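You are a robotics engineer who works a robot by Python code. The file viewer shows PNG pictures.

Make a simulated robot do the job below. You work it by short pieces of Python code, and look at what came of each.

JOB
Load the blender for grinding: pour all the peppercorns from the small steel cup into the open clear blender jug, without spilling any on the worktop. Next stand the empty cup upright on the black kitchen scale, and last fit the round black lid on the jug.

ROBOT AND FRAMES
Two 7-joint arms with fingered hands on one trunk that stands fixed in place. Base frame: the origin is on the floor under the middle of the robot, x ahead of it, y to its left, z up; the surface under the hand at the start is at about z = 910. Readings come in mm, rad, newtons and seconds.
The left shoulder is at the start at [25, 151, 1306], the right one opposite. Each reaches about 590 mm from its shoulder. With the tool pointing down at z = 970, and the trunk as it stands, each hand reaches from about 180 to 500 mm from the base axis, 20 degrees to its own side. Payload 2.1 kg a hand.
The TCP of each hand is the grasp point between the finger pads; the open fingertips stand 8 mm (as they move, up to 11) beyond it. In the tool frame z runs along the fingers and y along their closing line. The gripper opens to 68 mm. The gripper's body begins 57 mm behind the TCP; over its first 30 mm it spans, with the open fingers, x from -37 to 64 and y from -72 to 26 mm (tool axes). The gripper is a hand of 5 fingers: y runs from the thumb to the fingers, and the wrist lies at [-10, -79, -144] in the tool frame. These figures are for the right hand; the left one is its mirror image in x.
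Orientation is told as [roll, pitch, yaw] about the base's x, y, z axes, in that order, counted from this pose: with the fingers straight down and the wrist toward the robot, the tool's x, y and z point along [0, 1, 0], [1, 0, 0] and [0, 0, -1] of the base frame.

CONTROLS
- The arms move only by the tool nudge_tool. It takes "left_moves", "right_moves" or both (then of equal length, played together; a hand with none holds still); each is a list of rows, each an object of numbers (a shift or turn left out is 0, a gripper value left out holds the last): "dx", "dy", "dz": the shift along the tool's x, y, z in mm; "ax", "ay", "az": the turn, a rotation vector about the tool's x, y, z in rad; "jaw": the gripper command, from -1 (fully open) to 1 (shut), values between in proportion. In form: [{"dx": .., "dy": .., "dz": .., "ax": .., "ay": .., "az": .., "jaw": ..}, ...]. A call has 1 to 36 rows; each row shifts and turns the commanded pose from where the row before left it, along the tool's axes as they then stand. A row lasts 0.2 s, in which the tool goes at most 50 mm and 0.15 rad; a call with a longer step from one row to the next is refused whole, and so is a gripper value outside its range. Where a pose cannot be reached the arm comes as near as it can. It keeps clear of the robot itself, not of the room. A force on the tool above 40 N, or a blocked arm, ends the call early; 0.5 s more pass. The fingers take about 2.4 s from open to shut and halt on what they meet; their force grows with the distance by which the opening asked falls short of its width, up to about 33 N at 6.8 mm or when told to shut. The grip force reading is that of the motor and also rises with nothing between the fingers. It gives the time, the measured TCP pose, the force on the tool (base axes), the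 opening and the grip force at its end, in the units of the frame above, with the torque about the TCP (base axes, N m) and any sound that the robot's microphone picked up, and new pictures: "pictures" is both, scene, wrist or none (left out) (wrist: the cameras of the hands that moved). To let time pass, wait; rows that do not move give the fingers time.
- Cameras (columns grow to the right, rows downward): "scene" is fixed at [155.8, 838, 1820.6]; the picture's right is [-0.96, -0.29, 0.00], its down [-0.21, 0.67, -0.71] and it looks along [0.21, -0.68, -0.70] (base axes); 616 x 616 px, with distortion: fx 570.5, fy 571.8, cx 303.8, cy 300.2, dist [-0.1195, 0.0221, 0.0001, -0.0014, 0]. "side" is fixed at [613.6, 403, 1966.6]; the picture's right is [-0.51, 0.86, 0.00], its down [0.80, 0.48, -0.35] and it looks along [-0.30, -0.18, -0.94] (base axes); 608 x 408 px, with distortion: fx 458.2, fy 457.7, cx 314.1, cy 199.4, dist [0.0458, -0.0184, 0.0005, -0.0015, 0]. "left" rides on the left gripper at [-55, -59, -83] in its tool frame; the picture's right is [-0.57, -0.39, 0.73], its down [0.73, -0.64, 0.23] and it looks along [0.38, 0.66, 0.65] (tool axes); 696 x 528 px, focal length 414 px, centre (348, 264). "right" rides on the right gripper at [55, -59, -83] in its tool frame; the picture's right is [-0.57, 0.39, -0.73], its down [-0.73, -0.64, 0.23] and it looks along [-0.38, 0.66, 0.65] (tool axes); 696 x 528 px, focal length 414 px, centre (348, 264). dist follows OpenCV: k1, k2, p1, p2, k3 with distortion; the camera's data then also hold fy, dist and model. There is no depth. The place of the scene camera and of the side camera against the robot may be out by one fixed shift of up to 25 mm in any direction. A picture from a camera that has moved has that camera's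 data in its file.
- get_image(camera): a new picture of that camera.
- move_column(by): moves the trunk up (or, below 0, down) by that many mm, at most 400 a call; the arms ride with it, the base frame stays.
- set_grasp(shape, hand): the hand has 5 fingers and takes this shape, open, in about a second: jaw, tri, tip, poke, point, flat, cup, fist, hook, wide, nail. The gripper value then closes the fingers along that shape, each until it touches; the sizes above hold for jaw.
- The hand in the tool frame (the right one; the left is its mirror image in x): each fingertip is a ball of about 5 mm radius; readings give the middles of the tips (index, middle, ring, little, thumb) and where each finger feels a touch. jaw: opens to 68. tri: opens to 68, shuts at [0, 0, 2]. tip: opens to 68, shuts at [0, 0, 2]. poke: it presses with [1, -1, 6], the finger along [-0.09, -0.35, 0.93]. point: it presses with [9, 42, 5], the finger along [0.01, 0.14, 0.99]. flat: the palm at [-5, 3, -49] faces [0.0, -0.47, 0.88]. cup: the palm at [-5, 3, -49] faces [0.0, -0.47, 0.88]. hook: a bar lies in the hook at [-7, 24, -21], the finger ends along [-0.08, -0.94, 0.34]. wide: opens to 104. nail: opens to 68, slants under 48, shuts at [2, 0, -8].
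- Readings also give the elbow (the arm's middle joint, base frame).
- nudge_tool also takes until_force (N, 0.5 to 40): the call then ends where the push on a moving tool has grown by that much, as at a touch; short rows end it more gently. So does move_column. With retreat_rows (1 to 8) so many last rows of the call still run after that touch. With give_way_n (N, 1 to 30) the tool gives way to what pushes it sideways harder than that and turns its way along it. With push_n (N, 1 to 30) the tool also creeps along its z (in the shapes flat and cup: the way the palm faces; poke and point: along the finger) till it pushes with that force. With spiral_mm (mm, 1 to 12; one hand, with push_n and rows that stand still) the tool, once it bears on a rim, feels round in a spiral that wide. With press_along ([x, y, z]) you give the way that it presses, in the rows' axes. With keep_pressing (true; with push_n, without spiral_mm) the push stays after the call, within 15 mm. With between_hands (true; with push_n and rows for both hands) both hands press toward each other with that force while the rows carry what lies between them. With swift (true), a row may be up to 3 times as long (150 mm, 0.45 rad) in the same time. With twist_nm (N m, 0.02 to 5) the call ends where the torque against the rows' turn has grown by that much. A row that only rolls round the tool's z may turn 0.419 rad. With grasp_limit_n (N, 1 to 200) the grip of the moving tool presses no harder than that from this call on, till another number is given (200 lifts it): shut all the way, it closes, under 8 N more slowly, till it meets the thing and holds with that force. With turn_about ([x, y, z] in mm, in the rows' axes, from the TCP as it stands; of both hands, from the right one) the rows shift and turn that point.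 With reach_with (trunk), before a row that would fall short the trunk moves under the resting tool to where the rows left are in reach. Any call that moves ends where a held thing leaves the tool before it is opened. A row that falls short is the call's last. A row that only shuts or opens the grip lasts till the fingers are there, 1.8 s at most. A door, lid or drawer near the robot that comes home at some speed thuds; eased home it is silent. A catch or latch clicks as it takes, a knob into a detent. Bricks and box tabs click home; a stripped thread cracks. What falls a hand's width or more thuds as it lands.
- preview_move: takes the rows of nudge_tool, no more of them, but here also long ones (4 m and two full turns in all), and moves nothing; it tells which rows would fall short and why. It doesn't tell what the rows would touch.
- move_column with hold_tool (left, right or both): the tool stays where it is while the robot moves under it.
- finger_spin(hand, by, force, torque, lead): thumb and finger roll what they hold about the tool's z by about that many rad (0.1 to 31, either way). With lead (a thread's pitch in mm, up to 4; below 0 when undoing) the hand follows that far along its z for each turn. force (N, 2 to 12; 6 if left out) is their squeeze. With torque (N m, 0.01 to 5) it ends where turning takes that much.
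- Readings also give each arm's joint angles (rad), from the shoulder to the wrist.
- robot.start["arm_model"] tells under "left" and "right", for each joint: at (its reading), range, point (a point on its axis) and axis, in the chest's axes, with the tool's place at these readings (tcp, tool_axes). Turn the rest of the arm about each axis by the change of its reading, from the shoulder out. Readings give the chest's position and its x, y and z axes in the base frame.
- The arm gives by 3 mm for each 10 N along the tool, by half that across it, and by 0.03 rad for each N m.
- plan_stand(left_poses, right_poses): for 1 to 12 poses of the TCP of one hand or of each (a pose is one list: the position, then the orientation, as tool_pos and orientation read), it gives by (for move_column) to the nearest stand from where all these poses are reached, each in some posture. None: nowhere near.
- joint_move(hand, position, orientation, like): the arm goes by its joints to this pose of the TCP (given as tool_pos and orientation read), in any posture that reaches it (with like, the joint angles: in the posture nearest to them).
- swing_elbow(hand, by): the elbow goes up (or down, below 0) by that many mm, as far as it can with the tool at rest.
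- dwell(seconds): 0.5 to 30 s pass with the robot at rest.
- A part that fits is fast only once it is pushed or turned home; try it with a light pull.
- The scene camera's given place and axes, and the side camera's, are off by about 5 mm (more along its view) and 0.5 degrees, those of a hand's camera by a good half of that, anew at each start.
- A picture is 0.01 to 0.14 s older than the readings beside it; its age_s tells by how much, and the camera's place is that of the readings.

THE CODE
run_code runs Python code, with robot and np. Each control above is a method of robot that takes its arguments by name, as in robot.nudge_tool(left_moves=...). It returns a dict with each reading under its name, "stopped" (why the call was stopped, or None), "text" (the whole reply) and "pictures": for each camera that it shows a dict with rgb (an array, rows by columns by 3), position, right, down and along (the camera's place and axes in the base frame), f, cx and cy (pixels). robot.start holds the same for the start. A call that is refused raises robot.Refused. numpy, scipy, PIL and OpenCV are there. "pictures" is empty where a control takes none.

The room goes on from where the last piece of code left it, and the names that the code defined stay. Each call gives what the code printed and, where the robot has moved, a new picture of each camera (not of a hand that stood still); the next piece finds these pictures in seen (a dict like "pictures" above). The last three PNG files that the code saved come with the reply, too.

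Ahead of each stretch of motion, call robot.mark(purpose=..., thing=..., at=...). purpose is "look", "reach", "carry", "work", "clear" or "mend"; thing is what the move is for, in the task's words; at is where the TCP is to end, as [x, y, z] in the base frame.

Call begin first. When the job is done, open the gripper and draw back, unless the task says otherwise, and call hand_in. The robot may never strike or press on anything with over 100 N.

Request:
begin()

```text
The code runs in /workdir/runs/start0.
time_s: 0.0
left_tool_pos: [249.3, 346.3, 1439.9]
left_orientation: [0.0, 0.001, 0.0]
left_ft_force: [-0.2, -0.2, 0.8]
left_wrist_torque: [0.0, 0.0, 0.01]
left_opening: 67.7
left_grip_force: 0.0
left_shape: jaw
left_fingertips: [[-4.0, 38.1, 2.5], [6.8, 39.1, 3.5], [18.2, 38.2, 0.5], [28.0, 37.0, -12.6], [0.4, -38.7, 1.0]]
left_joint angles: [-0.014, 2.035, 0.897, 1.248, 1.864, -1.824, 0.049]
left_elbow: [44.9, 332.0, 1422.7]
right_tool_pos: [338.1, 33.8, 1462.8]
right_orientation: [0.002, 0.002, 0.001]
right_ft_force: [-1.3, 0.2, -0.1]
right_wrist_torque: [0.02, 0.0, -0.03]
right_opening: 67.7
right_grip_force: 0.0
right_shape: jaw
right_fingertips: [[4.3, 37.4, 1.9], [-7.4, 38.7, 3.5], [-18.2, 39.0, -0.3], [-27.6, 37.0, -11.8], [-0.3, -38.7, 1.2]]
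right_joint angles: [2.435, -0.14, -1.316, 0.609, -1.646, 1.857, -2.377]
right_elbow: [163.4, -95.1, 1469.9]
trunk travel left (down, up): [-545.0, 358.0]
chest position: [9.1, 3.6, 1306.9]
chest axes: [[0.9997, 0.0003, -0.0257], [-0.0004, 1.0, -0.0024], [0.0257, 0.0024, 0.9997]]
at 0 s; pictures: scene, right, left, side
```

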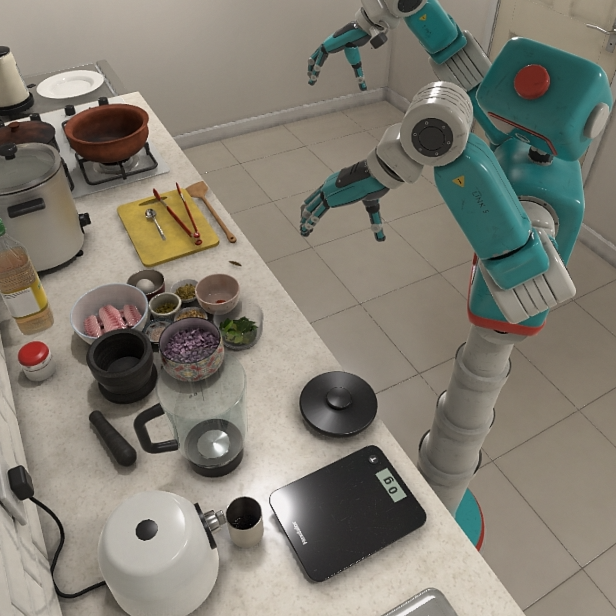

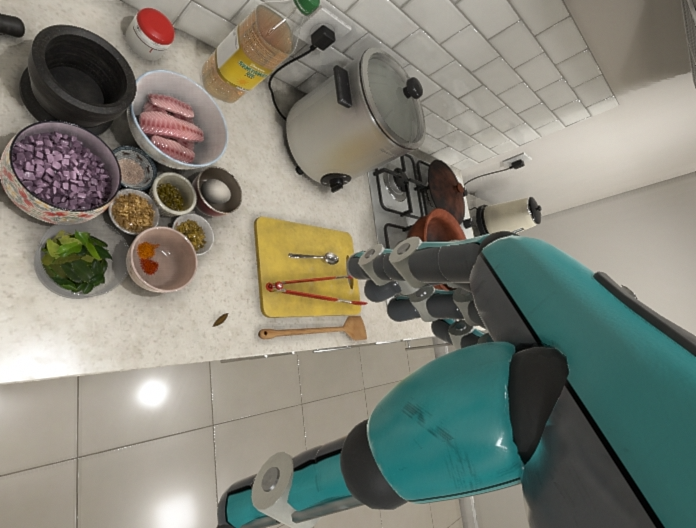

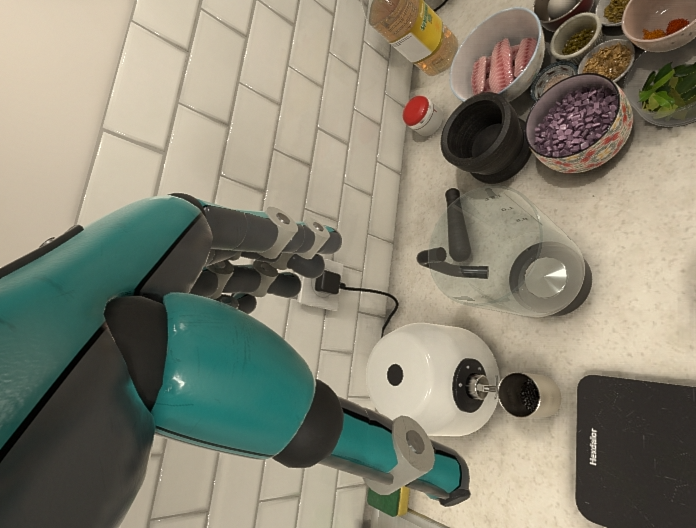

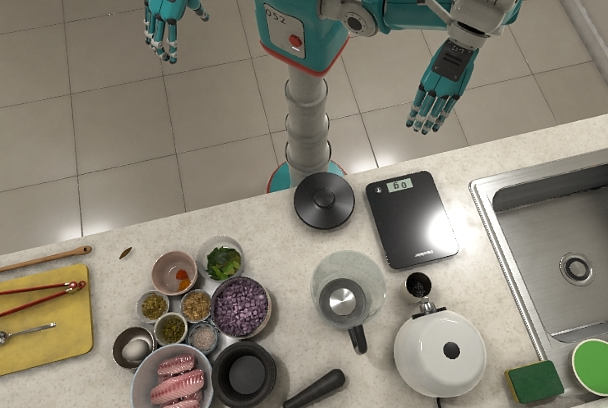

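```python
import numpy as np, cv2, os
from PIL import Image
s=robot.start
print(s.keys())
for k,v in s['pictures'].items():
    print(k,{a:(b if a!='rgb' else b.shape) for a,b in v.items()})
print(s['arm_model'])
print(os.listdir('.'))
def crop(p,x0,y0,x1,y1,sc,name):
    im=Image.fromarray(p['rgb'] if isinstance(p,dict) else p).crop((x0,y0,x1,y1)).resize((int((x1-x0)*sc),int((y1-y0)*sc)),Image.BICUBIC)
    im.save(name)
P=s['pictures']
crop(P['scene'],90,330,450,616,3,'a.png')
crop(P['side'],280,160,500,400,4,'b.png')
crop(P['left'],400,160,696,460,3.5,'c.png')
```

```text
dict_keys(['stopped', 'text', 'time_s', 'left_tool_pos', 'left_orientation', 'left_ft_force', 'left_wrist_torque', 'left_opening', 'left_grip_force', 'left_shape', 'left_fingertips', 'left_joint angles', 'left_elbow', 'right_tool_pos', 'right_orientation', 'right_ft_force', 'right_wrist_torque', 'right_opening', 'right_grip_force', 'right_shape', 'right_fingertips', 'right_joint angles', 'right_elbow', 'trunk travel left (down, up)', 'chest position', 'chest axes', 'pictures', 'arm_model'])
scene {'position': array([ 155.8,  838. , 1820.6]), 'right': array([-0.9565, -0.2918,  0.    ]), 'down': array([-0.2057,  0.6742, -0.7093]), 'along': array([ 0.207 , -0.6784, -0.7049]), 'f': 570.5, 'cx': 303.8, 'cy': 300.2, 'fy': 571.8, 'dist': array([-1.195e-01,  2.210e-02,  1.000e-04, -1.400e-03,  0.000e+00]), 'model': 'radial', 'age_s': 0.037, 'rgb': (616, 616, 3)}
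right {'position': array([ 279.5,   88.7, 1547.4]), 'right': array([ 0.3894, -0.5643,  0.7279]), 'down': array([-0.6401, -0.734 , -0.2266]), 'along': array([ 0.6623, -0.3778, -0.6472]), 'f': 414.3, 'cx': 348.0, 'cy': 264.0, 'age_s': 0.022, 'rgb': (528, 696, 3)}
left {'position': array([ 190.4,  290.5, 1522. ]), 'right': array([-0.3873, -0.5661, -0.7277]), 'down': array([-0.6412,  0.7325, -0.2285]), 'along': array([ 0.6624,  0.3782, -0.6467]), 'f': 414.3, 'cx': 348.0, 'cy': 264.0, 'age_s': 0.037, 'rgb': (528, 696, 3)}
side {'position': array([ 613.6,  403. , 1966.6]), 'right': array([-0.5137,  0.858 ,  0.    ]), 'down': array([ 0.8023,  0.4804, -0.3544]), 'along': array([-0.3041, -0.1821, -0.9351]), 'f': 458.2, 'cx': 314.1, 'cy': 199.4, 'fy': 457.7, 'dist': array([ 0.0458, -0.0184,  0.0005, -0.0015,  0.    ]), 'model': 'radial', 'age_s': 0.042, 'rgb': (408, 608, 3)}
{'left': {'at': [-0.01466, 2.03453, 0.8978, 1.24843, 1.86436, -1.823, 0.04817], 'range': [[-1.15192, 2.96706], [-0.40143, 2.56563], [-2.56563, 2.56563], [0.03491, 2.51327], [-2.86234, 2.86234], [-2.00713, 2.00713], [-3.00197, 3.00197]], 'point': [[16.3, 88.6, 0.4], [16.3, 147.7, 0.5], [16.6, 206.3, 30.0], [33.4, 333.9, 116.2], [67.2, 355.0, 172.9], [149.6, 348.1, 282.3], [183.9, 348.3, 239.3]], 'axis': [[0.0001, -1.0, -0.0024], [0.9999, 0.0001, -0.0118], [-0.0052, -0.8933, -0.4494], [0.7753, 0.2802, -0.566], [-0.6007, 0.0502, -0.7979], [-0.0376, -0.9987, -0.0346], [-0.6234, -0.0036, 0.7819]], 'slides': [False, False, False, False, False, False, False], 'tcp': [232.7, 338.9, 140.7], 'tool_axes': [[-0.0001, 1.0, 0.0046], [0.9996, -0.0001, 0.0273], [0.0273, 0.0046, -0.9996]]}, 'right': {'at': [2.43439, -0.14032, -1.3158, 0.6086, -1.64515, 1.85755, -2.37766], 'range': [[-1.15192, 2.96706], [-0.40143, 2.56563], [-2.56563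, 2.56563], [0.03491, 2.51327], [-2.86234, 2.86234], [-2.00713, 2.00713], [-3.00197, 3.00197]], 'point': [[16.3, -94.8, 0.0], [16.3, -154.0, -0.2], [58.3, -144.9, 49.3], [149.2, -99.5, 166.3], [187.9, -74.8, 218.2], [238.1, 15.8, 308.0], [272.4, 16.0, 264.9]], 'axis': [[0.0001, -1.0, -0.0024], [0.762, 0.0016, -0.6476], [0.6412, 0.1381, 0.7549], [-0.7145, -0.2514, 0.6529], [0.366, 0.661, 0.6551], [-0.5416, 0.7237, -0.4277], [0.6224, 0.0032, -0.7827]], 'slides': [False, False, False, False, False, False, False], 'tcp': [321.1, 26.3, 166.3], 'tool_axes': [[-0.0002, 1.0, 0.0039], [0.9997, 0.0001, 0.026], [0.026, 0.0039, -0.9997]]}}
['now.json', '.link', '.new', '.mark', '.shown', 'printed.txt', 'pics']
at 0 s; pictures: a.png, b.png, c.png
```

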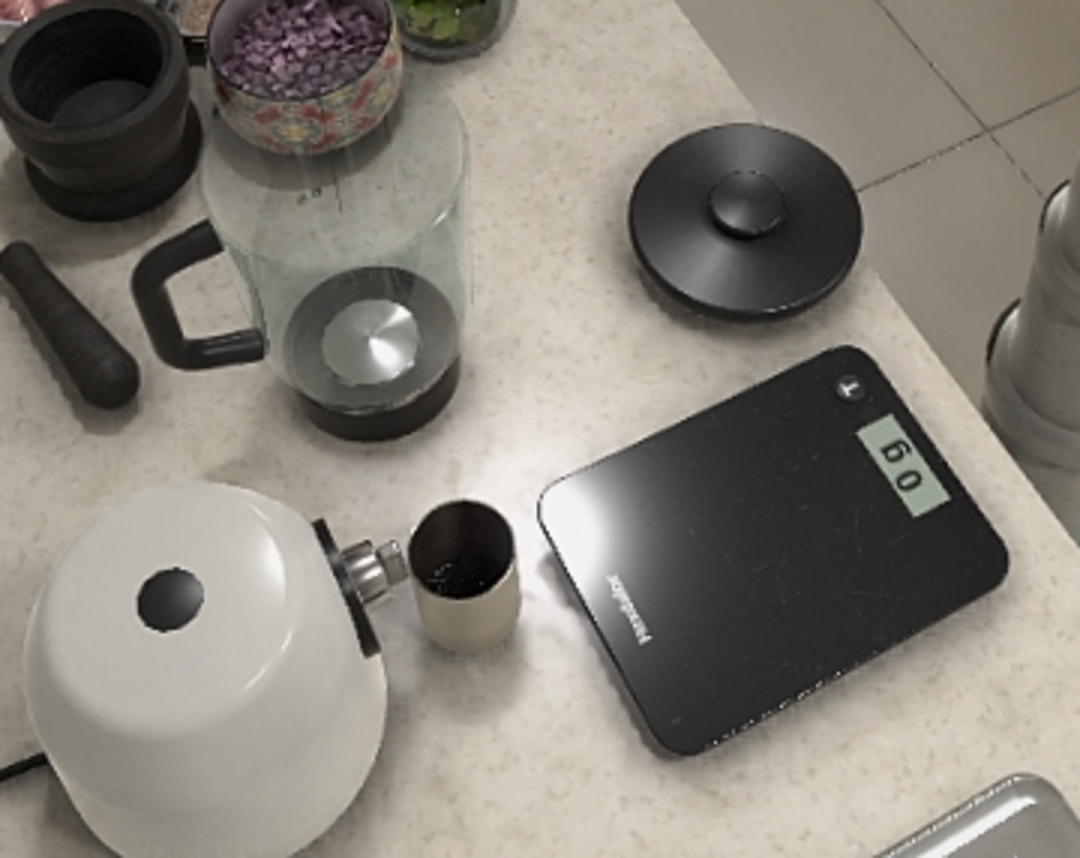

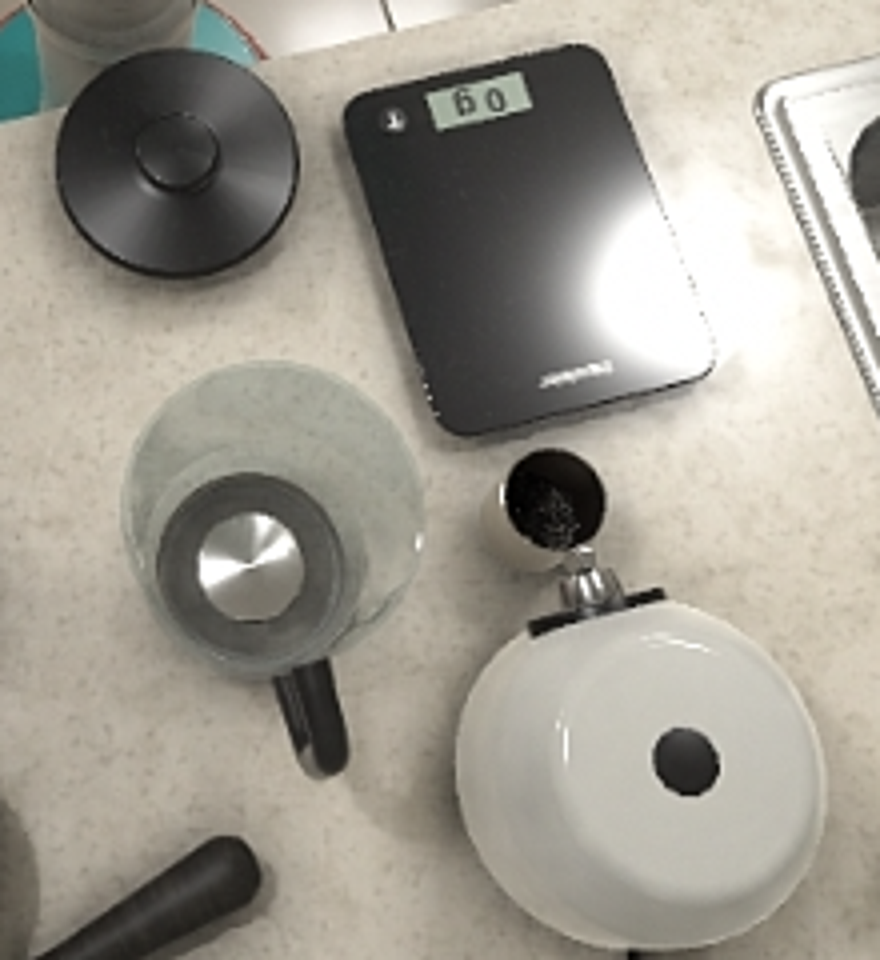

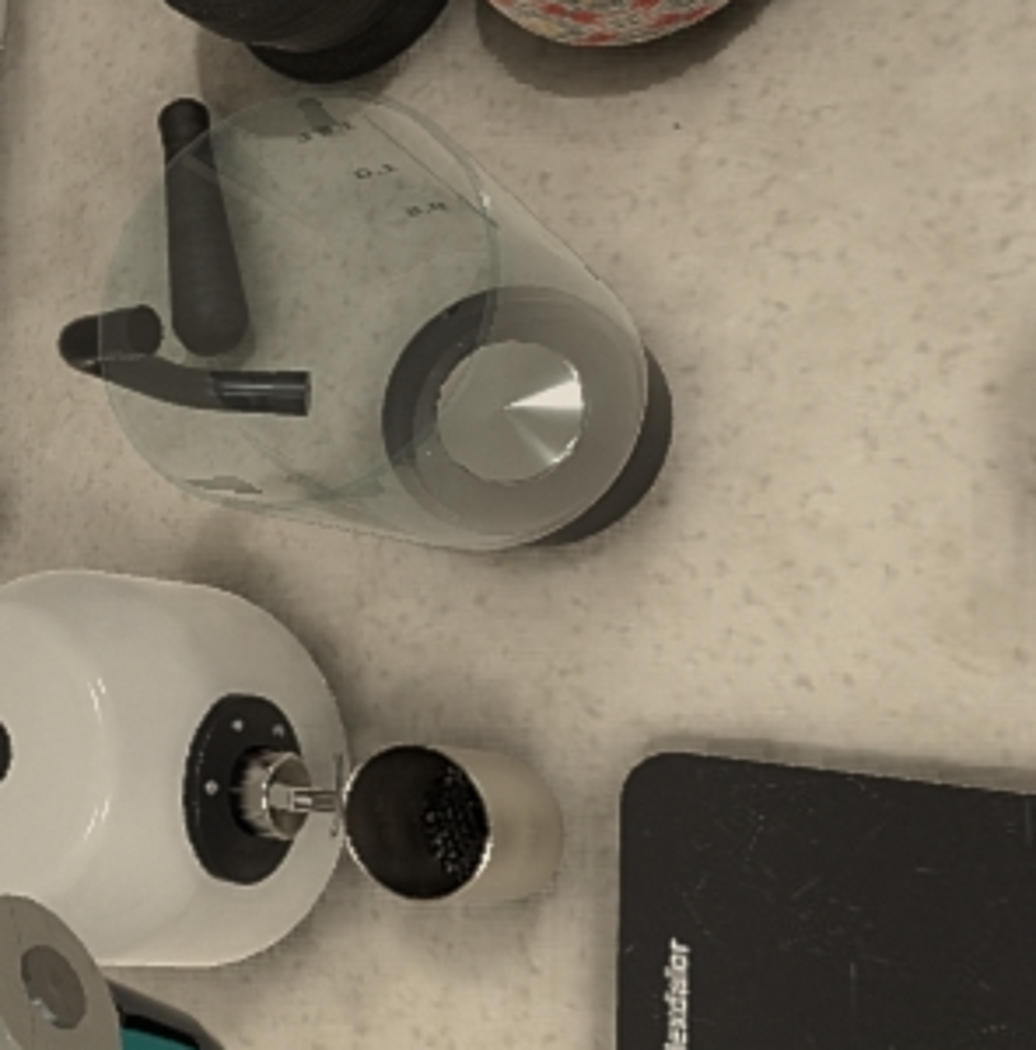

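```python
from scipy.spatial.transform import Rotation as Rot
from scipy.optimize import least_squares
def camR(c): 
    M=np.array([c['right'],c['down'],c['along']],float)
    u,_,vt=np.linalg.svd(M); return u@vt
def camK(c): return np.array([[c['f'],0,c['cx']],[0,c.get('fy',c['f']),c['cy']],[0,0,1.]])
def proj(c,X):
    X=np.atleast_2d(np.array(X,float))
    Y=(X-c['position'])@camR(c).T
    d=np.array(c.get('dist',np.zeros(5)),float)
    uv,_=cv2.projectPoints(Y.reshape(-1,1,3),np.zeros(3),np.zeros(3),camK(c),d)
    return uv.reshape(-1,2)
def ray(c,uv):
    d=np.array(c.get('dist',np.zeros(5)),float)
    n=cv2.undistortPoints(np.array(uv,float).reshape(-1,1,2),camK(c),d).reshape(2)
    v=camR(c).T@np.array([n[0],n[1],1.]); return v/np.linalg.norm(v)
def onz(c,uv,z):
    v=ray(c,uv); return c['position']+v*(z-c['position'][2])/v[2]
def tri(obs):
    A=np.zeros((3,3));b=np.zeros(3)
    for c,uv in obs:
        v=ray(c,uv);M=np.eye(3)-np.outer(v,v);A+=M;b+=M@c['position']
    X=np.linalg.solve(A,b)
    return X,[np.round(proj(c,X)[0]-uv,1) for c,uv in obs]
np.set_printoptions(precision=2,suppress=True,linewidth=150)
A=lambda u,v:(90+u/3-.5,330+v/3-.5)
B=lambda u,v:(280+u/4-.5,160+v/4-.5)
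C=lambda u,v:(400+u/3.5-.5,160+v/3.5-.5)
pts={'cone':dict(scene=A(370,341),side=B(251,566),left=C(508,406)),
'cuprim':dict(scene=A(462,548),side=B(555,499),left=C(417,822)),
'basetop':dict(scene=A(170,600),side=B(686,762),left=(395.5,374.5)),
'lidknob':dict(scene=A(748,201),side=B(177,150)),
'tare':dict(scene=A(850,387),side=B(393,121)),
'logo':dict(scene=A(628,609),side=B(576,374),left=(593,446)),
}
for k,o in pts.items():
    print(k,tri([(P[c],uv) for c,uv in o.items()]), tri([(P[c],uv) for c,uv in o.items() if c!='left'])[0])
R0=np.array([[0,1,0],[1,0,0],[0,0,-1.]]).T
def oriR(o): return Rot.from_euler('xyz',o).as_matrix()@R0
def Rori(R): return Rot.from_matrix(R@R0.T).as_euler('xyz')
for cam in ['scene','side']:
    im=cv2.resize(P[cam]['rgb'].copy(),None,fx=4,fy=4,interpolation=cv2.INTER_CUBIC)
    for h in ['left','right']:
        X=np.array(s[h+'_tool_pos'])+np.array(s[h+'_fingertips'])@oriR(s[h+'_orientation']).T
        for uv in proj(P[cam],X):
            cv2.circle(im,tuple(int(x) for x in (uv+.5)*4),3,(255,0,0),-1)
    if cam=='scene': Image.fromarray(im[0:1050,1100:1800]).save('a.png')
    else: Image.fromarray(im[0:600,500:2000]).save('b.png')
```

```text
cone (array([459.14, 374.68, 938.82]), [array([ 3.3, -0.8]), array([-3.2,  1.1]), array([-4.2,  4.4])]) [457.59 382.11 951.29]
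cuprim (array([350.99, 497.49, 981.02]), [array([3.5, 0.1]), array([-3.3,  1. ]), array([-4.5,  3.2])]) [351.07 502.9  995.39]
basetop (array([ 451.4 ,  595.28, 1060.78]), [array([3. , 0.4]), array([-3.9,  1.1]), array([-3.7,  3.4])]) [ 449.34  599.09 1073.9 ]
lidknob (array([271.76, 225.62, 957.99]), [array([ 1.7, -1.1]), array([0.3, 1.6])]) [271.76 225.62 957.99]
tare (array([184.4 , 325.05, 944.09]), [array([ 1.9, -1.2]), array([0.3, 1.6])]) [184.4  325.05 944.09]
logo (array([266.57, 481.74, 929.29]), [array([ 3.6, -0.5]), array([-3. ,  1.3]), array([-4.7,  3.6])]) [267.63 487.43 943.89]
at 0 s; pictures: a.png, b.png
```

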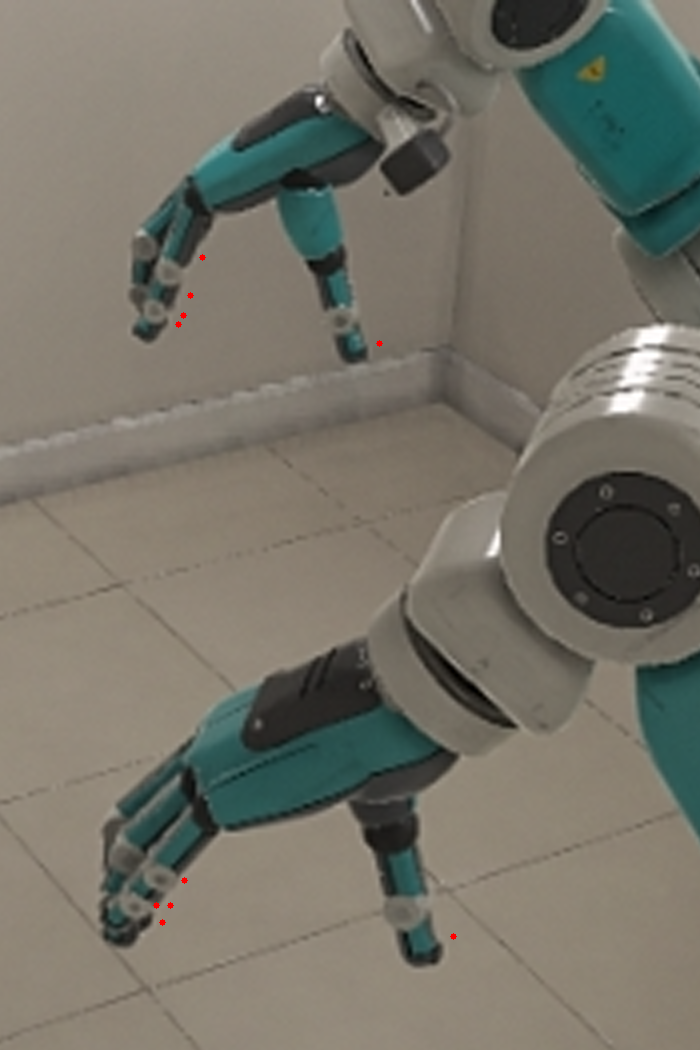

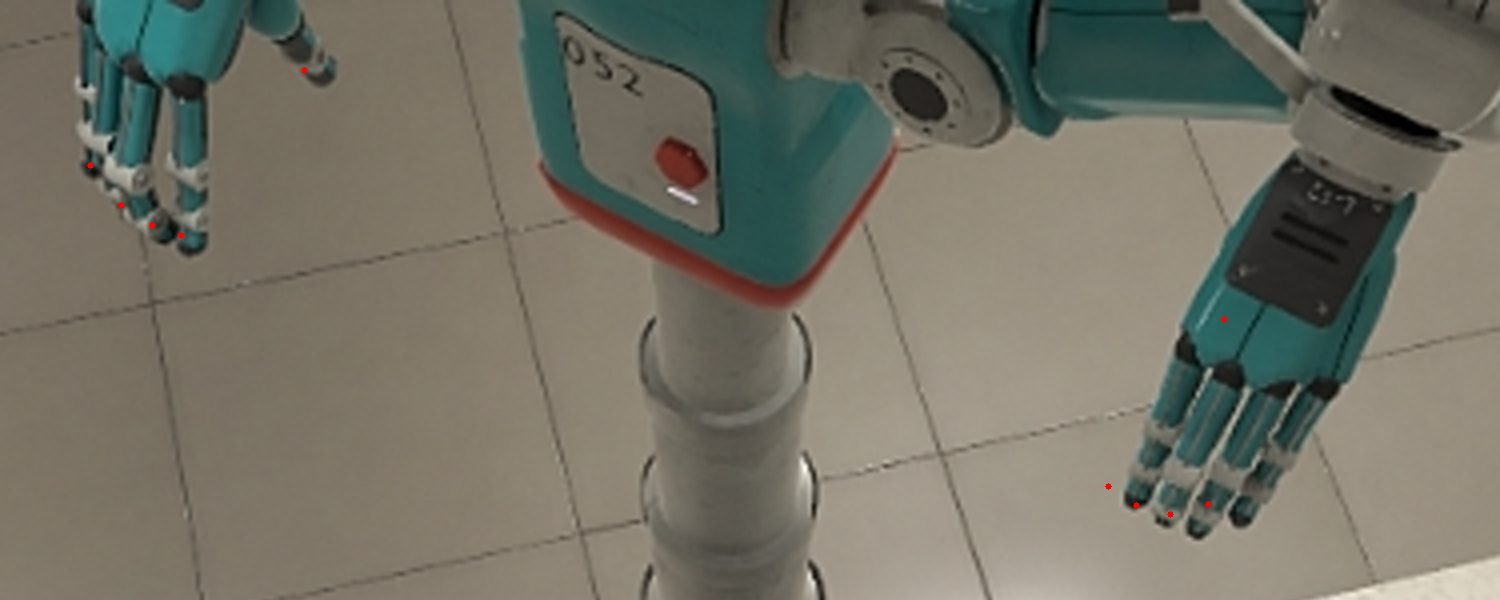

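```python
def avgimg(cam,n=6):
    L=[robot.get_image(camera=cam) for i in range(n)]
    L=[(l['pictures'][cam] if 'pictures' in l else l) for l in L]
    c=dict(L[-1]); c['rgb']=np.clip(np.mean([l['rgb'].astype(float) for l in L],0)+.5,0,255).astype(np.uint8); return c
P0={c:avgimg(c) for c in ['scene','side','left','right']}
crop(P0['scene'],0,160,290,400,4,'a.png')
crop(P0['side'],0,220,290,408,4,'b.png')
crop(P0['right'],0,0,380,360,3,'c.png')
```

```text
at 0 s; pictures: a.png, b.png, c.png
```

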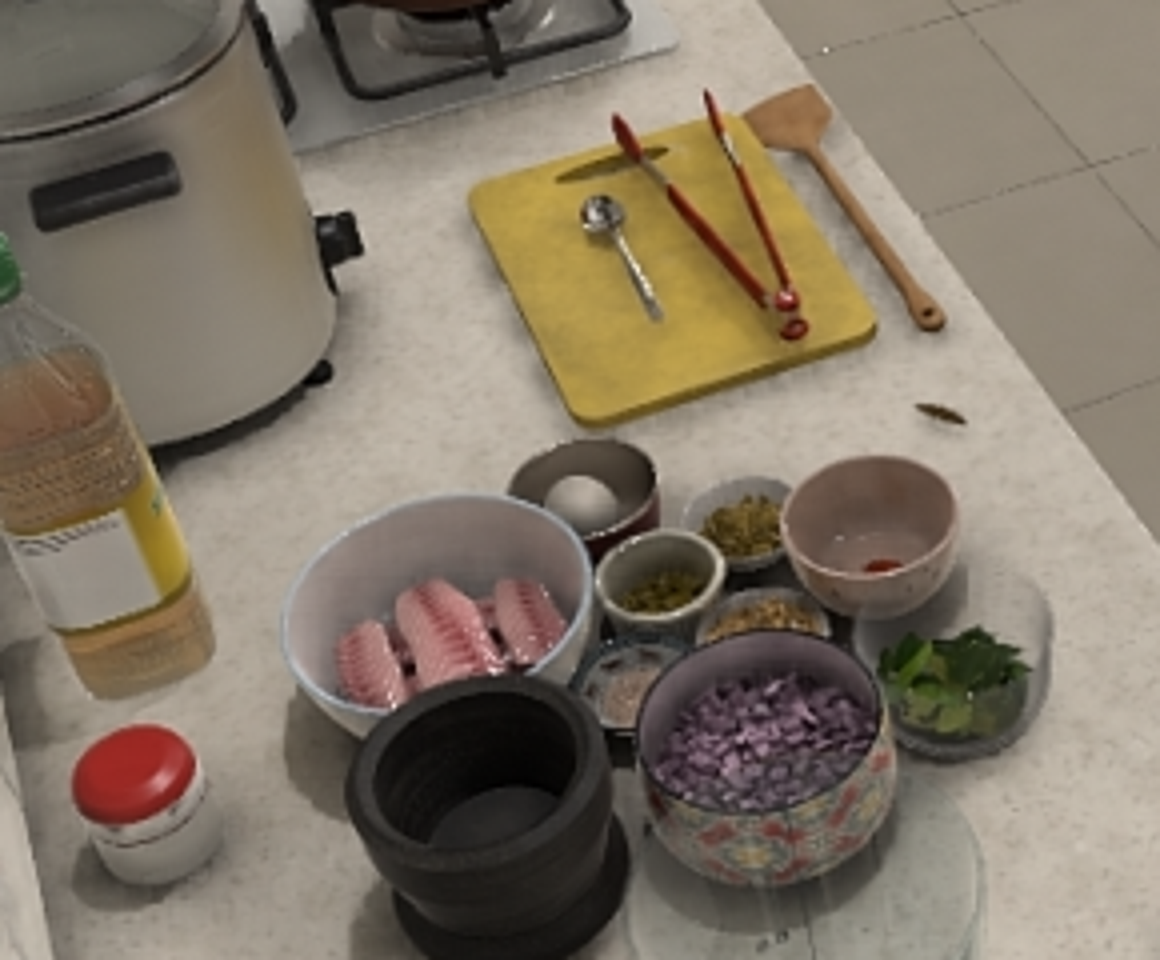

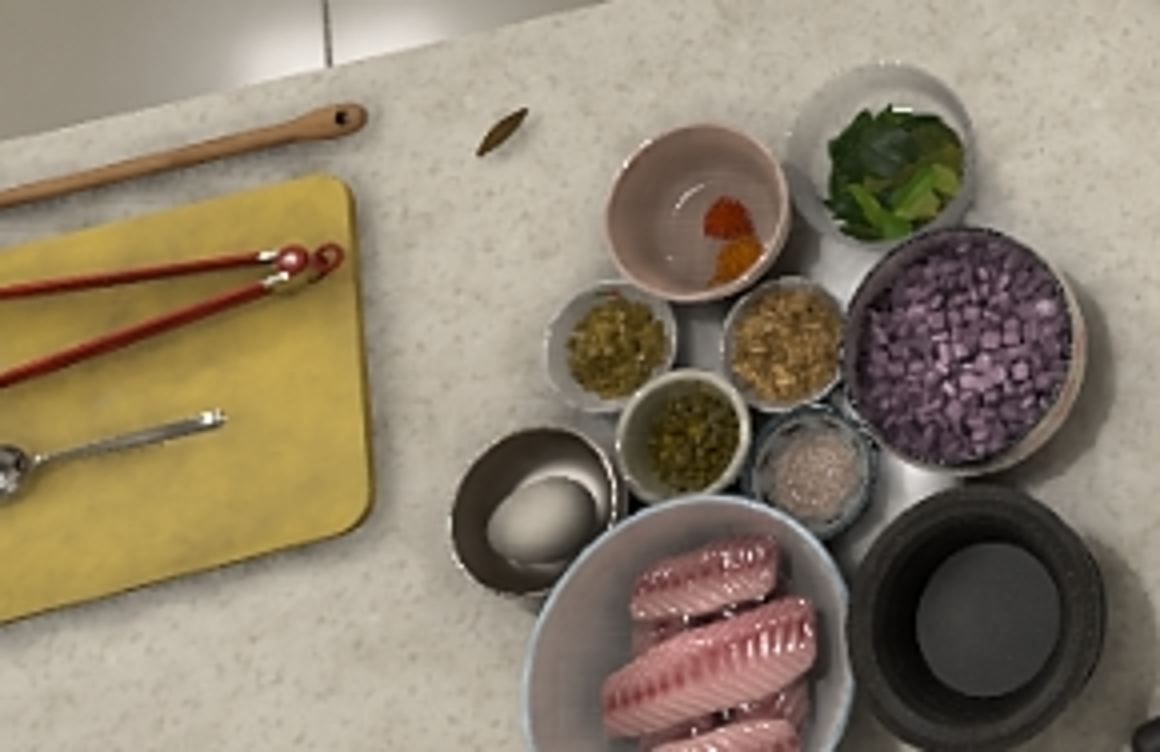

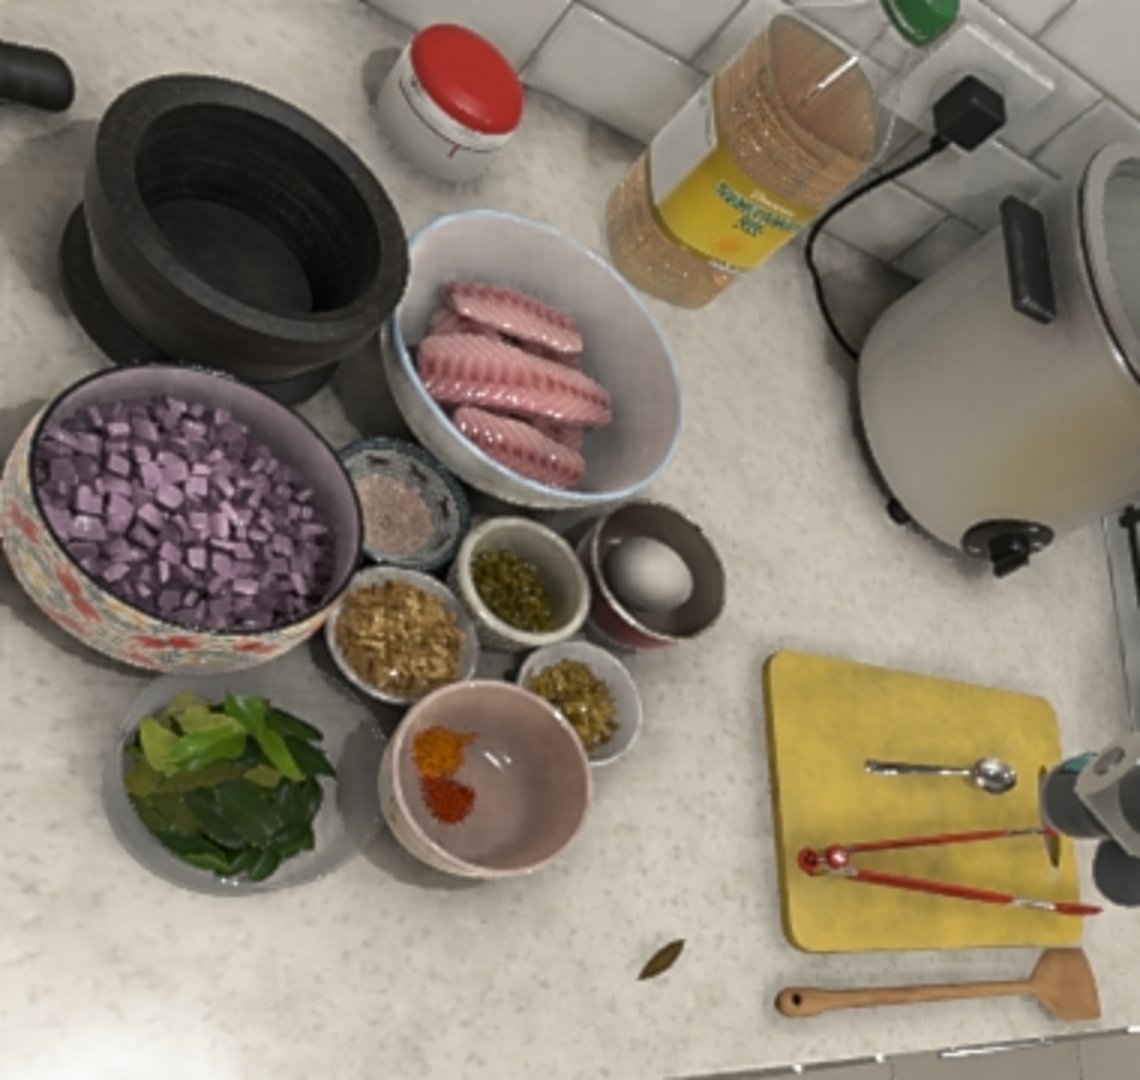

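```python
crop(P0['left'],380,0,696,200,3.5,'a.png')
crop(P0['scene'],280,40,400,260,5,'b.png')
im=Image.new('RGB',(1280,640))
im.paste(Image.fromarray(P0['side']['rgb']).crop((135,0,215,80)).resize((640,640),Image.BICUBIC),(0,0))
im.paste(Image.fromarray(P0['side']['rgb']).crop((395,70,475,150)).resize((640,640),Image.BICUBIC),(640,0))
im.save('c.png')
```

```text
at 0 s; pictures: a.png, b.png, c.png
```

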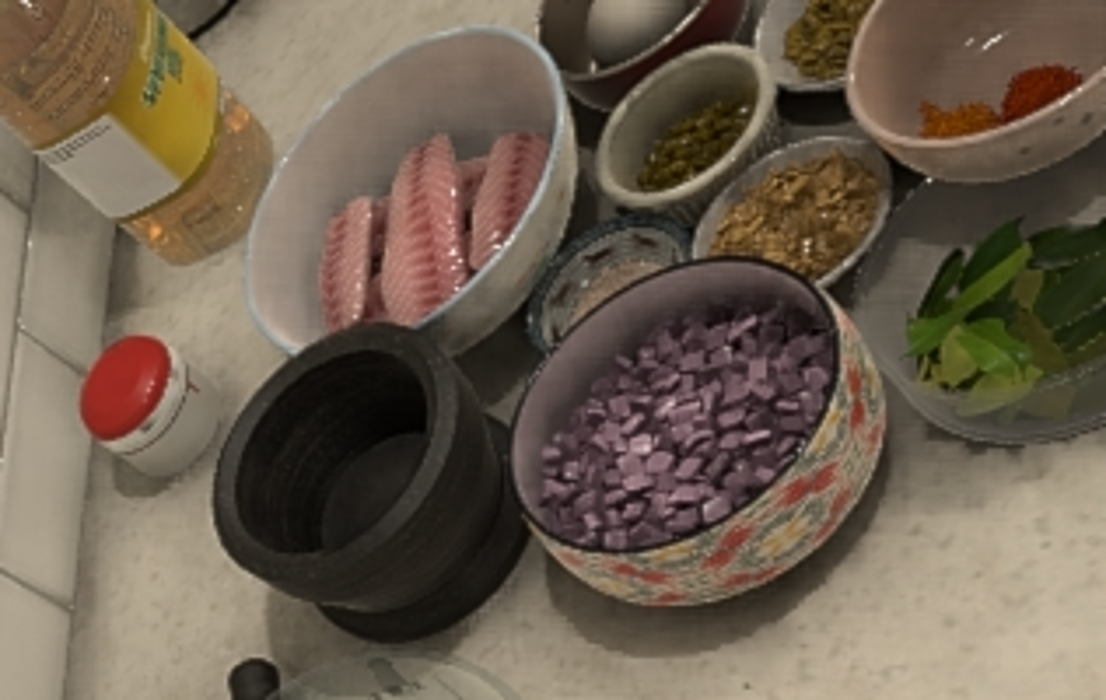

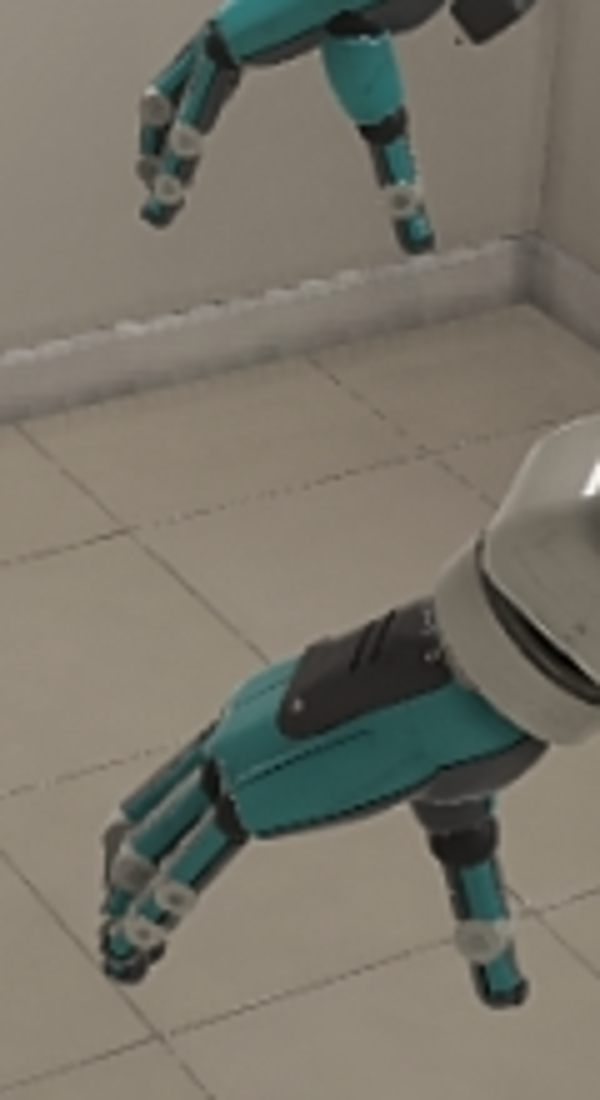

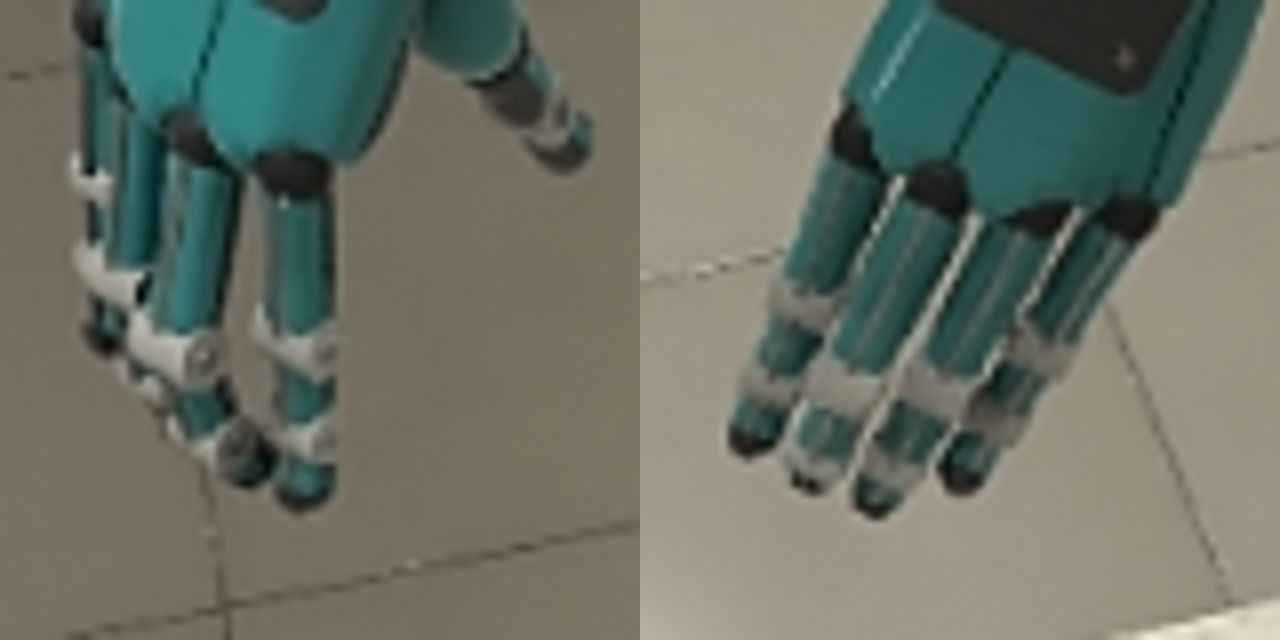

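```python
mk=lambda x0,y0,sc:(lambda u,v:(x0+u/sc-.5,y0+v/sc-.5))
A2=mk(0,160,4);B2=mk(0,220,4);D2=mk(0,0,3);C2=mk(380,0,3.5)
pts.update({
'leaf':dict(scene=A2(941,413),side=B2(502,132),right=D2(662,959)),
'hole':dict(scene=A2(931,312),side=B2(341,118),right=D2(795,999)),
'tong':dict(scene=A2(787,298),side=B2(292,259),right=D2(837,857)),
'redcap':dict(scene=A2(134,772),right=D2(467,77),left=C2(124,387)),
'onion':dict(scene=A2(759,722),side=B2(958,347),right=D2(196,498),left=C2(675,404)),
'ramekin':dict(scene=A2(660,575),side=B2(683,437),right=D2(524,581),left=C2(680,125)),
'mortar':dict(scene=A2(479,776),side=B2(976,620),right=D2(250,207),left=C2(337,452)),
'pink':dict(scene=A2(870,521),side=B2(697,212),right=D2(491,776)),
'chili':dict(side=B2(727,217),right=D2(448,799),left=C2(1043,92)),
})
A3=mk(280,40,5);B3=mk(135,0,8);B4=mk(395-80,70,8)
def tips(r,h): return np.array(r[h+'_tool_pos'])+np.array(r[h+'_fingertips'])@oriR(r[h+'_orientation']).T
TL,TR=tips(s,'left'),tips(s,'right')
known=[('scene',TL[4],A3(502,985)),('scene',TR[4],A3(416,238)),('scene',TR[0],A3(160,211)),
('side',TR[4],B3(563,146)),('side',TR[0],B3(303,485)),('side',TR[1],B3(248,461)),('side',TR[3],B3(103,333)),
('side',TL[0],B4(754,432)),('side',TL[1],B4(812,470)),('side',TL[2],B4(876,494)),('side',TL[3],B4(963,470))]
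def adj(c,dp,dr):
    c=dict(c);Rr=Rot.from_rotvec(dr).as_matrix()
    c['position']=np.array(c['position'])+dp
    for k in ['right','down','along']: c[k]=Rr@c[k]
    return c
names=['scene','side','left','right']
def bundle(pts,plane=[],wts={}):
    keys=list(pts)
    X0=np.concatenate([tri([(P0[c],uv) for c,uv in pts[k].items()])[0] for k in keys])
    def cams(x): return {n:adj(P0[n],x[3+6*i:6+6*i]+(x[:3] if i<2 else 0),x[6+6*i:9+6*i]) for i,n in enumerate(names)}
    def res(x):
        Cs=cams(x);r=list(x[:3]/14)
        for i in range(4):
            k=1 if i<2 else .55
            r+=list(x[3+6*i:6+6*i]/(4*k))+list(x[6+6*i:9+6*i]/(0.006*k))
        X=x[28:].reshape(-1,3)
        for n in names:
            idx=[j for j,k in enumerate(keys) if n in pts[k]]
            w=np.array([wts.get(keys[j],.6) for j in idx])[:,None]
            r+=list(((proj(Cs[n],X[idx])-np.array([pts[keys[j]][n] for j in idx]))/w).ravel())
        for c,Y,uv in known: r+=list((proj(Cs[c],Y)[0]-uv)/1.2)
        for j,k in enumerate(keys):
            if k in plane: r.append((X[j,2]-x[27])/.3)
        r.append((x[27]-910)/5)
        return np.array(r)
    x0=np.concatenate([np.zeros(27),[910],X0])
    o=least_squares(res,x0,loss='soft_l1',x_scale='jac')
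    return cams(o.x),o,dict(zip(keys,o.x[28:].reshape(-1,3)))
wts=dict(onion=2,mortar=2,chili=1.5,redcap=1.2,pink=1,basetop=1)
CC,o,X=bundle(pts,wts=wts)
print(o.x[:3],o.x[27]);print(o.x[3:27].reshape(4,6)*[1,1,1,57.3,57.3,57.3]);print(o.cost)
for k in X: print(k,X[k],[np.round(proj(CC[c],X[k])[0]-uv,1) for c,uv in pts[k].items()])
for c,Y,uv in known: print(c,proj(CC[c],Y)[0]-uv)
def ortho(c,z,x0=100,x1=700,y0=50,y1=750,res=1.):
    xs=np.arange(x1,x0,-res);ys=np.arange(y1,y0,-res)
    G=np.stack(list(np.meshgrid(xs,ys,indexing='ij'))+[np.full((len(xs),len(ys)),z)],-1)
    uv=proj(c,G.reshape(-1,3)).reshape(len(xs),len(ys),2).astype(np.float32)
    return cv2.remap(c['rgb'],uv[...,0],uv[...,1],cv2.INTER_CUBIC)
Image.fromarray(np.hstack([ortho(CC[n],910) for n in ['scene','side']])).save('a.png')
Image.fromarray(np.hstack([ortho(CC[n],910) for n in ['left','right']])).save('b.png')
```

```text
[-5.35 -9.41 -5.91] 910.0
[[-0.31 -0.24  2.09 -0.19  0.18 -0.08]
 [-0.1  -0.4  -2.8  -0.12 -0.14 -0.03]
 [-1.36  1.01 -1.2   0.07  0.26 -0.02]
 [ 2.34  1.36  0.95  0.09 -0.34  0.1 ]]
12.231866226768176
cone [453.   367.67 941.41] [array([ 0. , -0.2]), array([-0.3,  0.2]), array([-0. ,  0.4])]
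cuprim [345.42 489.45 984.75] [array([0.1, 0.2]), array([ 0.1, -0.3]), array([-0.1, -0.3])]
basetop [ 444.93  585.81 1063.41] [array([-0.2,  0. ]), array([-0.3, -0.2]), array([-0.1,  0.2])]
lidknob [265.86 211.36 949.01] [array([ 0., -0.]), array([0., 0.])]
tare [178.11 310.83 933.73] [array([ 0.1, -0. ]), array([0. , 0.1])]
logo [262.06 474.19 933.49] [array([-0. , -0.1]), array([0.3, 0.2]), array([ 0.1, -0. ])]
leaf [ 608.74 -121.19  912.64] [array([ 0.1, -0.1]), array([-0.1,  0.1]), array([-0.1, -0. ])]
hole [ 648.13 -200.83  920.28] [array([-0.3,  0. ]), array([ 0.3, -0. ]), array([0.2, 0.2])]
tong [ 721.1  -155.25  948.64] [array([0.2, 0.2]), array([-0.1, -0. ]), array([ 0. , -0.2])]
redcap [867.73 303.35 965.62] [array([-0.1,  0. ]), array([-0.1, -0.1]), array([ 0.1, -0.2])]
onion [574.94 186.07 975.28] [array([0.9, 0.3]), array([ 0. , -1.7]), array([1.6, 0.7]), array([-2. ,  1.6])]
ramekin [689.54  82.29 944.65] [array([-0.2,  0.1]), array([-0.3, -0.1]), array([-0.1, -0.6]), array([ 0.5, -0.1])]
mortar [679.74 272.36 996.02] [array([-0.1, -0.2]), array([-0. , -1.1]), array([1. , 0.7]), array([-1.4,  2.2])]
pink [589.92  20.7  957.28] [array([ 0.1, -0.1]), array([0. , 0.1]), array([-0.,  0.])]
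chili [582.98  21.99 919.49] [array([-0.3, -0.1]), array([-0.4,  0.6]), array([-0.5, -0.1])]
scene [-0.58  0.13]
scene [ 0.08 -0.55]
scene [ 0.6  -0.09]
side [-1.21  0.14]
side [ 0.2  -0.13]
side [-0.44  0.51]
side [1.95 1.08]
side [0.22 0.  ]
side [-0.01 -0.02]
side [ 0.83 -0.72]
side [-0.16 -0.1 ]
at 0 s; pictures: a.png, b.png
```

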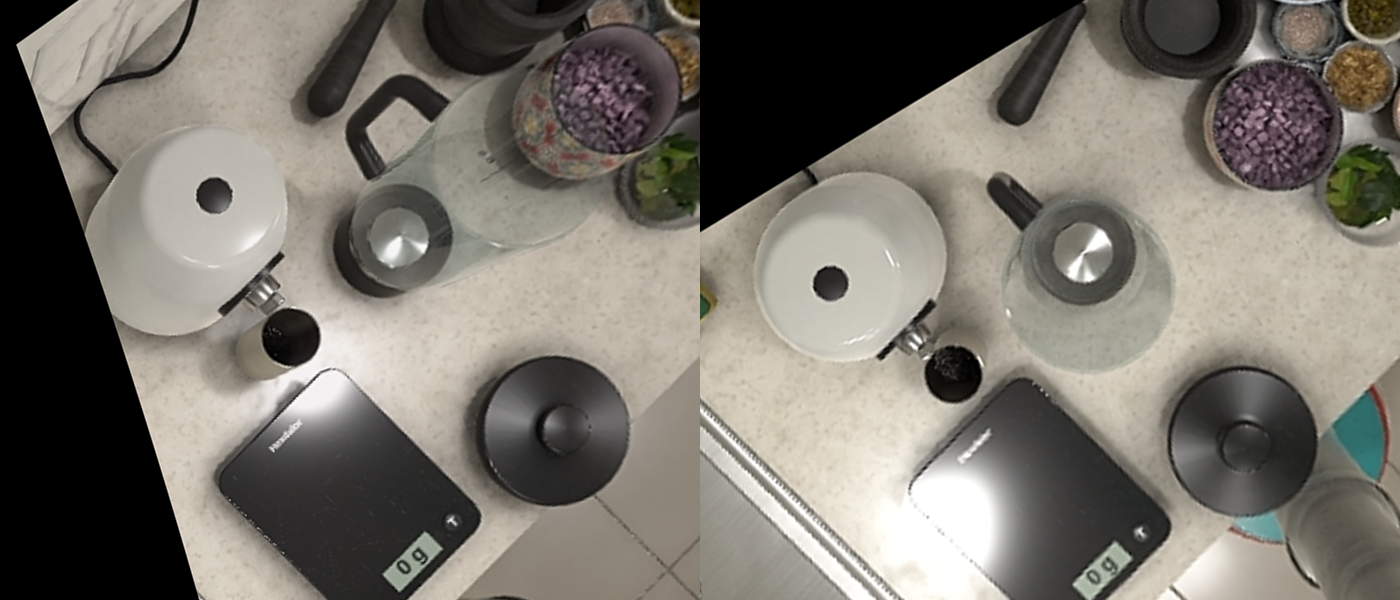

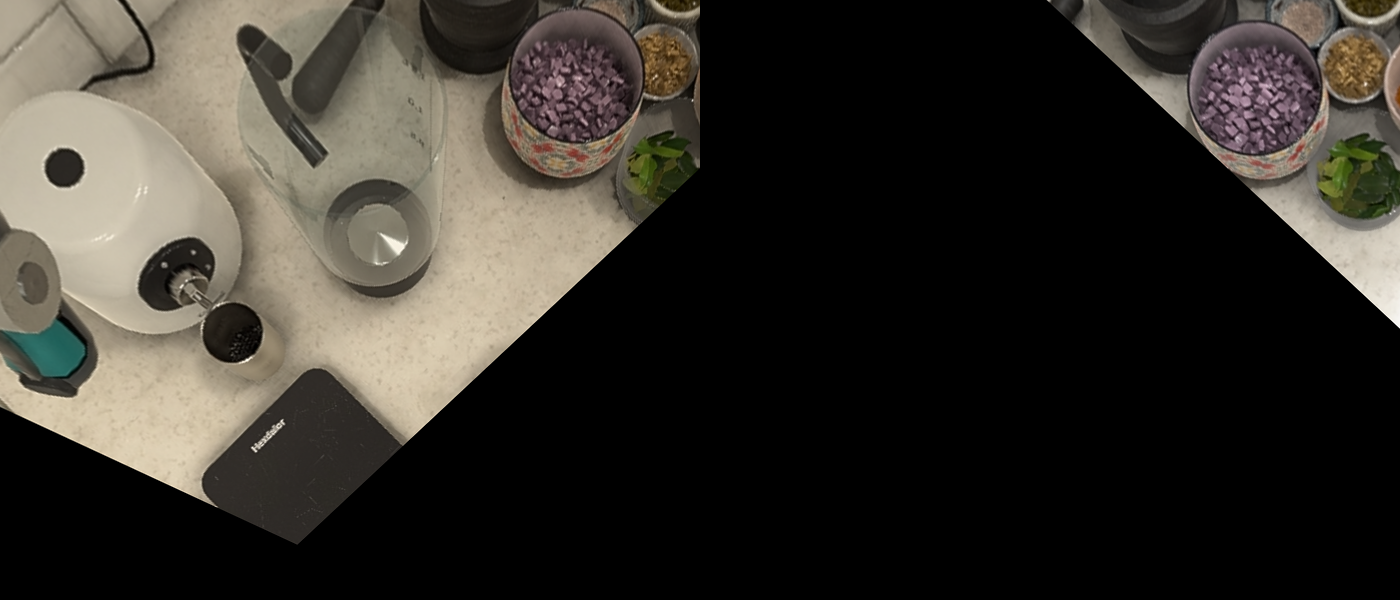

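```python
def hp(im):
    g=cv2.cvtColor(im,cv2.COLOR_RGB2GRAY).astype(np.float32)
    return cv2.GaussianBlur(g,(0,0),1.5)-cv2.GaussianBlur(g,(0,0),6)
cand=[(400,250),(450,230),(460,150),(350,310),(480,280),(300,580),(280,540),(380,180),(440,90),(590,520),(520,-20),(560,-80),(670,-70),(720,-50),(500,30),(230,600),(580,320),(480,-20)]
plane=[]
for (x,y) in cand:
    ref=hp(ortho(CC['scene'],910,x-32,x+32,y-32,y+32))
    T=ref[10:-10,10:-10]
    if T.std()>4 or T.std()<.3: print(x,y,'skip',T.std());continue
    ob={'scene':tuple(proj(CC['scene'],[x,y,910])[0])};out=[]
    for n in ['side','left','right']:
        I=hp(ortho(CC[n],910,x-32,x+32,y-32,y+32))
        if I.std()<.1: continue
        m=cv2.matchTemplate(I,T,cv2.TM_CCOEFF_NORMED);i,j=np.unravel_index(m.argmax(),m.shape)
        if m.max()>.6 and 0<i<20 and 0<j<20:
            di=.5*(m[i-1,j]-m[i+1,j])/(m[i-1,j]-2*m[i,j]+m[i+1,j]);dj=.5*(m[i,j-1]-m[i,j+1])/(m[i,j-1]-2*m[i,j]+m[i,j+1])
            d=np.array([-(i+di-10),-(j+dj-10)]);out.append((n,d,round(float(m.max()),2)))
            ob[n]=tuple(proj(CC[n],[x+d[0],y+d[1],910])[0])
    print(x,y,out)
    if len(ob)>1: pts[f't{x}_{y}']=ob;plane.append(f't{x}_{y}');wts[plane[-1]]=.25
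CC,o,X=bundle(pts,plane,wts)
print(o.x[:3],o.x[27]);print(o.x[3:27].reshape(4,6)*[1,1,1,57.3,57.3,57.3]);print(o.cost)
for k in list(X)[:8]: print(k,X[k])
crop(P0['scene'],125,320,275,490,6,'a.png')
crop(P0['side'],285,165,445,345,6,'b.png')
crop(P0['left'],410,175,600,325,6,'c.png')
```

```text
400 250 [('side', array([-1.44,  0.59]), 0.74), ('left', array([-0.42,  2.23]), 0.95)]
450 230 skip 4.9195285
460 150 [('side', array([-0.5 ,  1.04]), 0.77)]
350 310 [('left', array([-0.4 ,  2.86]), 0.93)]
480 280 skip 7.1812572
300 580 skip 6.9630756
280 540 [('side', array([-1.84,  1.94]), 0.81), ('left', array([0.41, 4.94]), 0.8)]
380 180 [('side', array([-1.16,  0.85]), 0.94)]
440 90 []
590 520 []
520 -20 [('right', array([-0.04, -1.41]), 0.73)]
560 -80 skip 5.1875896
670 -70 skip 7.615787
720 -50 []
500 30 skip 15.23803
230 600 skip 25.774092
580 320 skip 18.620178
480 -20 [('side', array([-1.12, -0.13]), 0.81), ('right', array([-0.52, -1.46]), 0.72)]
[-6.05 -7.87 -6.15] 912.0304277360439
[[-0.41  1.39  2.16 -0.34  0.14 -0.09]
 [-0.04 -2.13 -2.92 -0.14 -0.21 -0.07]
 [-1.45  0.24 -2.18 -0.07  0.17  0.2 ]
 [ 1.65  2.95  1.2   0.09 -0.47  0.01]]
17.357267716834833
cone [453.7  366.86 939.79]
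cuprim [345.83 488.87 981.9 ]
basetop [ 445.44  585.89 1060.86]
lidknob [266.01 210.96 948.52]
tare [178.09 310.42 932.53]
logo [262.33 473.27 929.98]
leaf [ 608.48 -119.85  915.44]
hole [ 647.72 -199.34  923.27]
at 0 s; pictures: a.png, b.png, c.png
```

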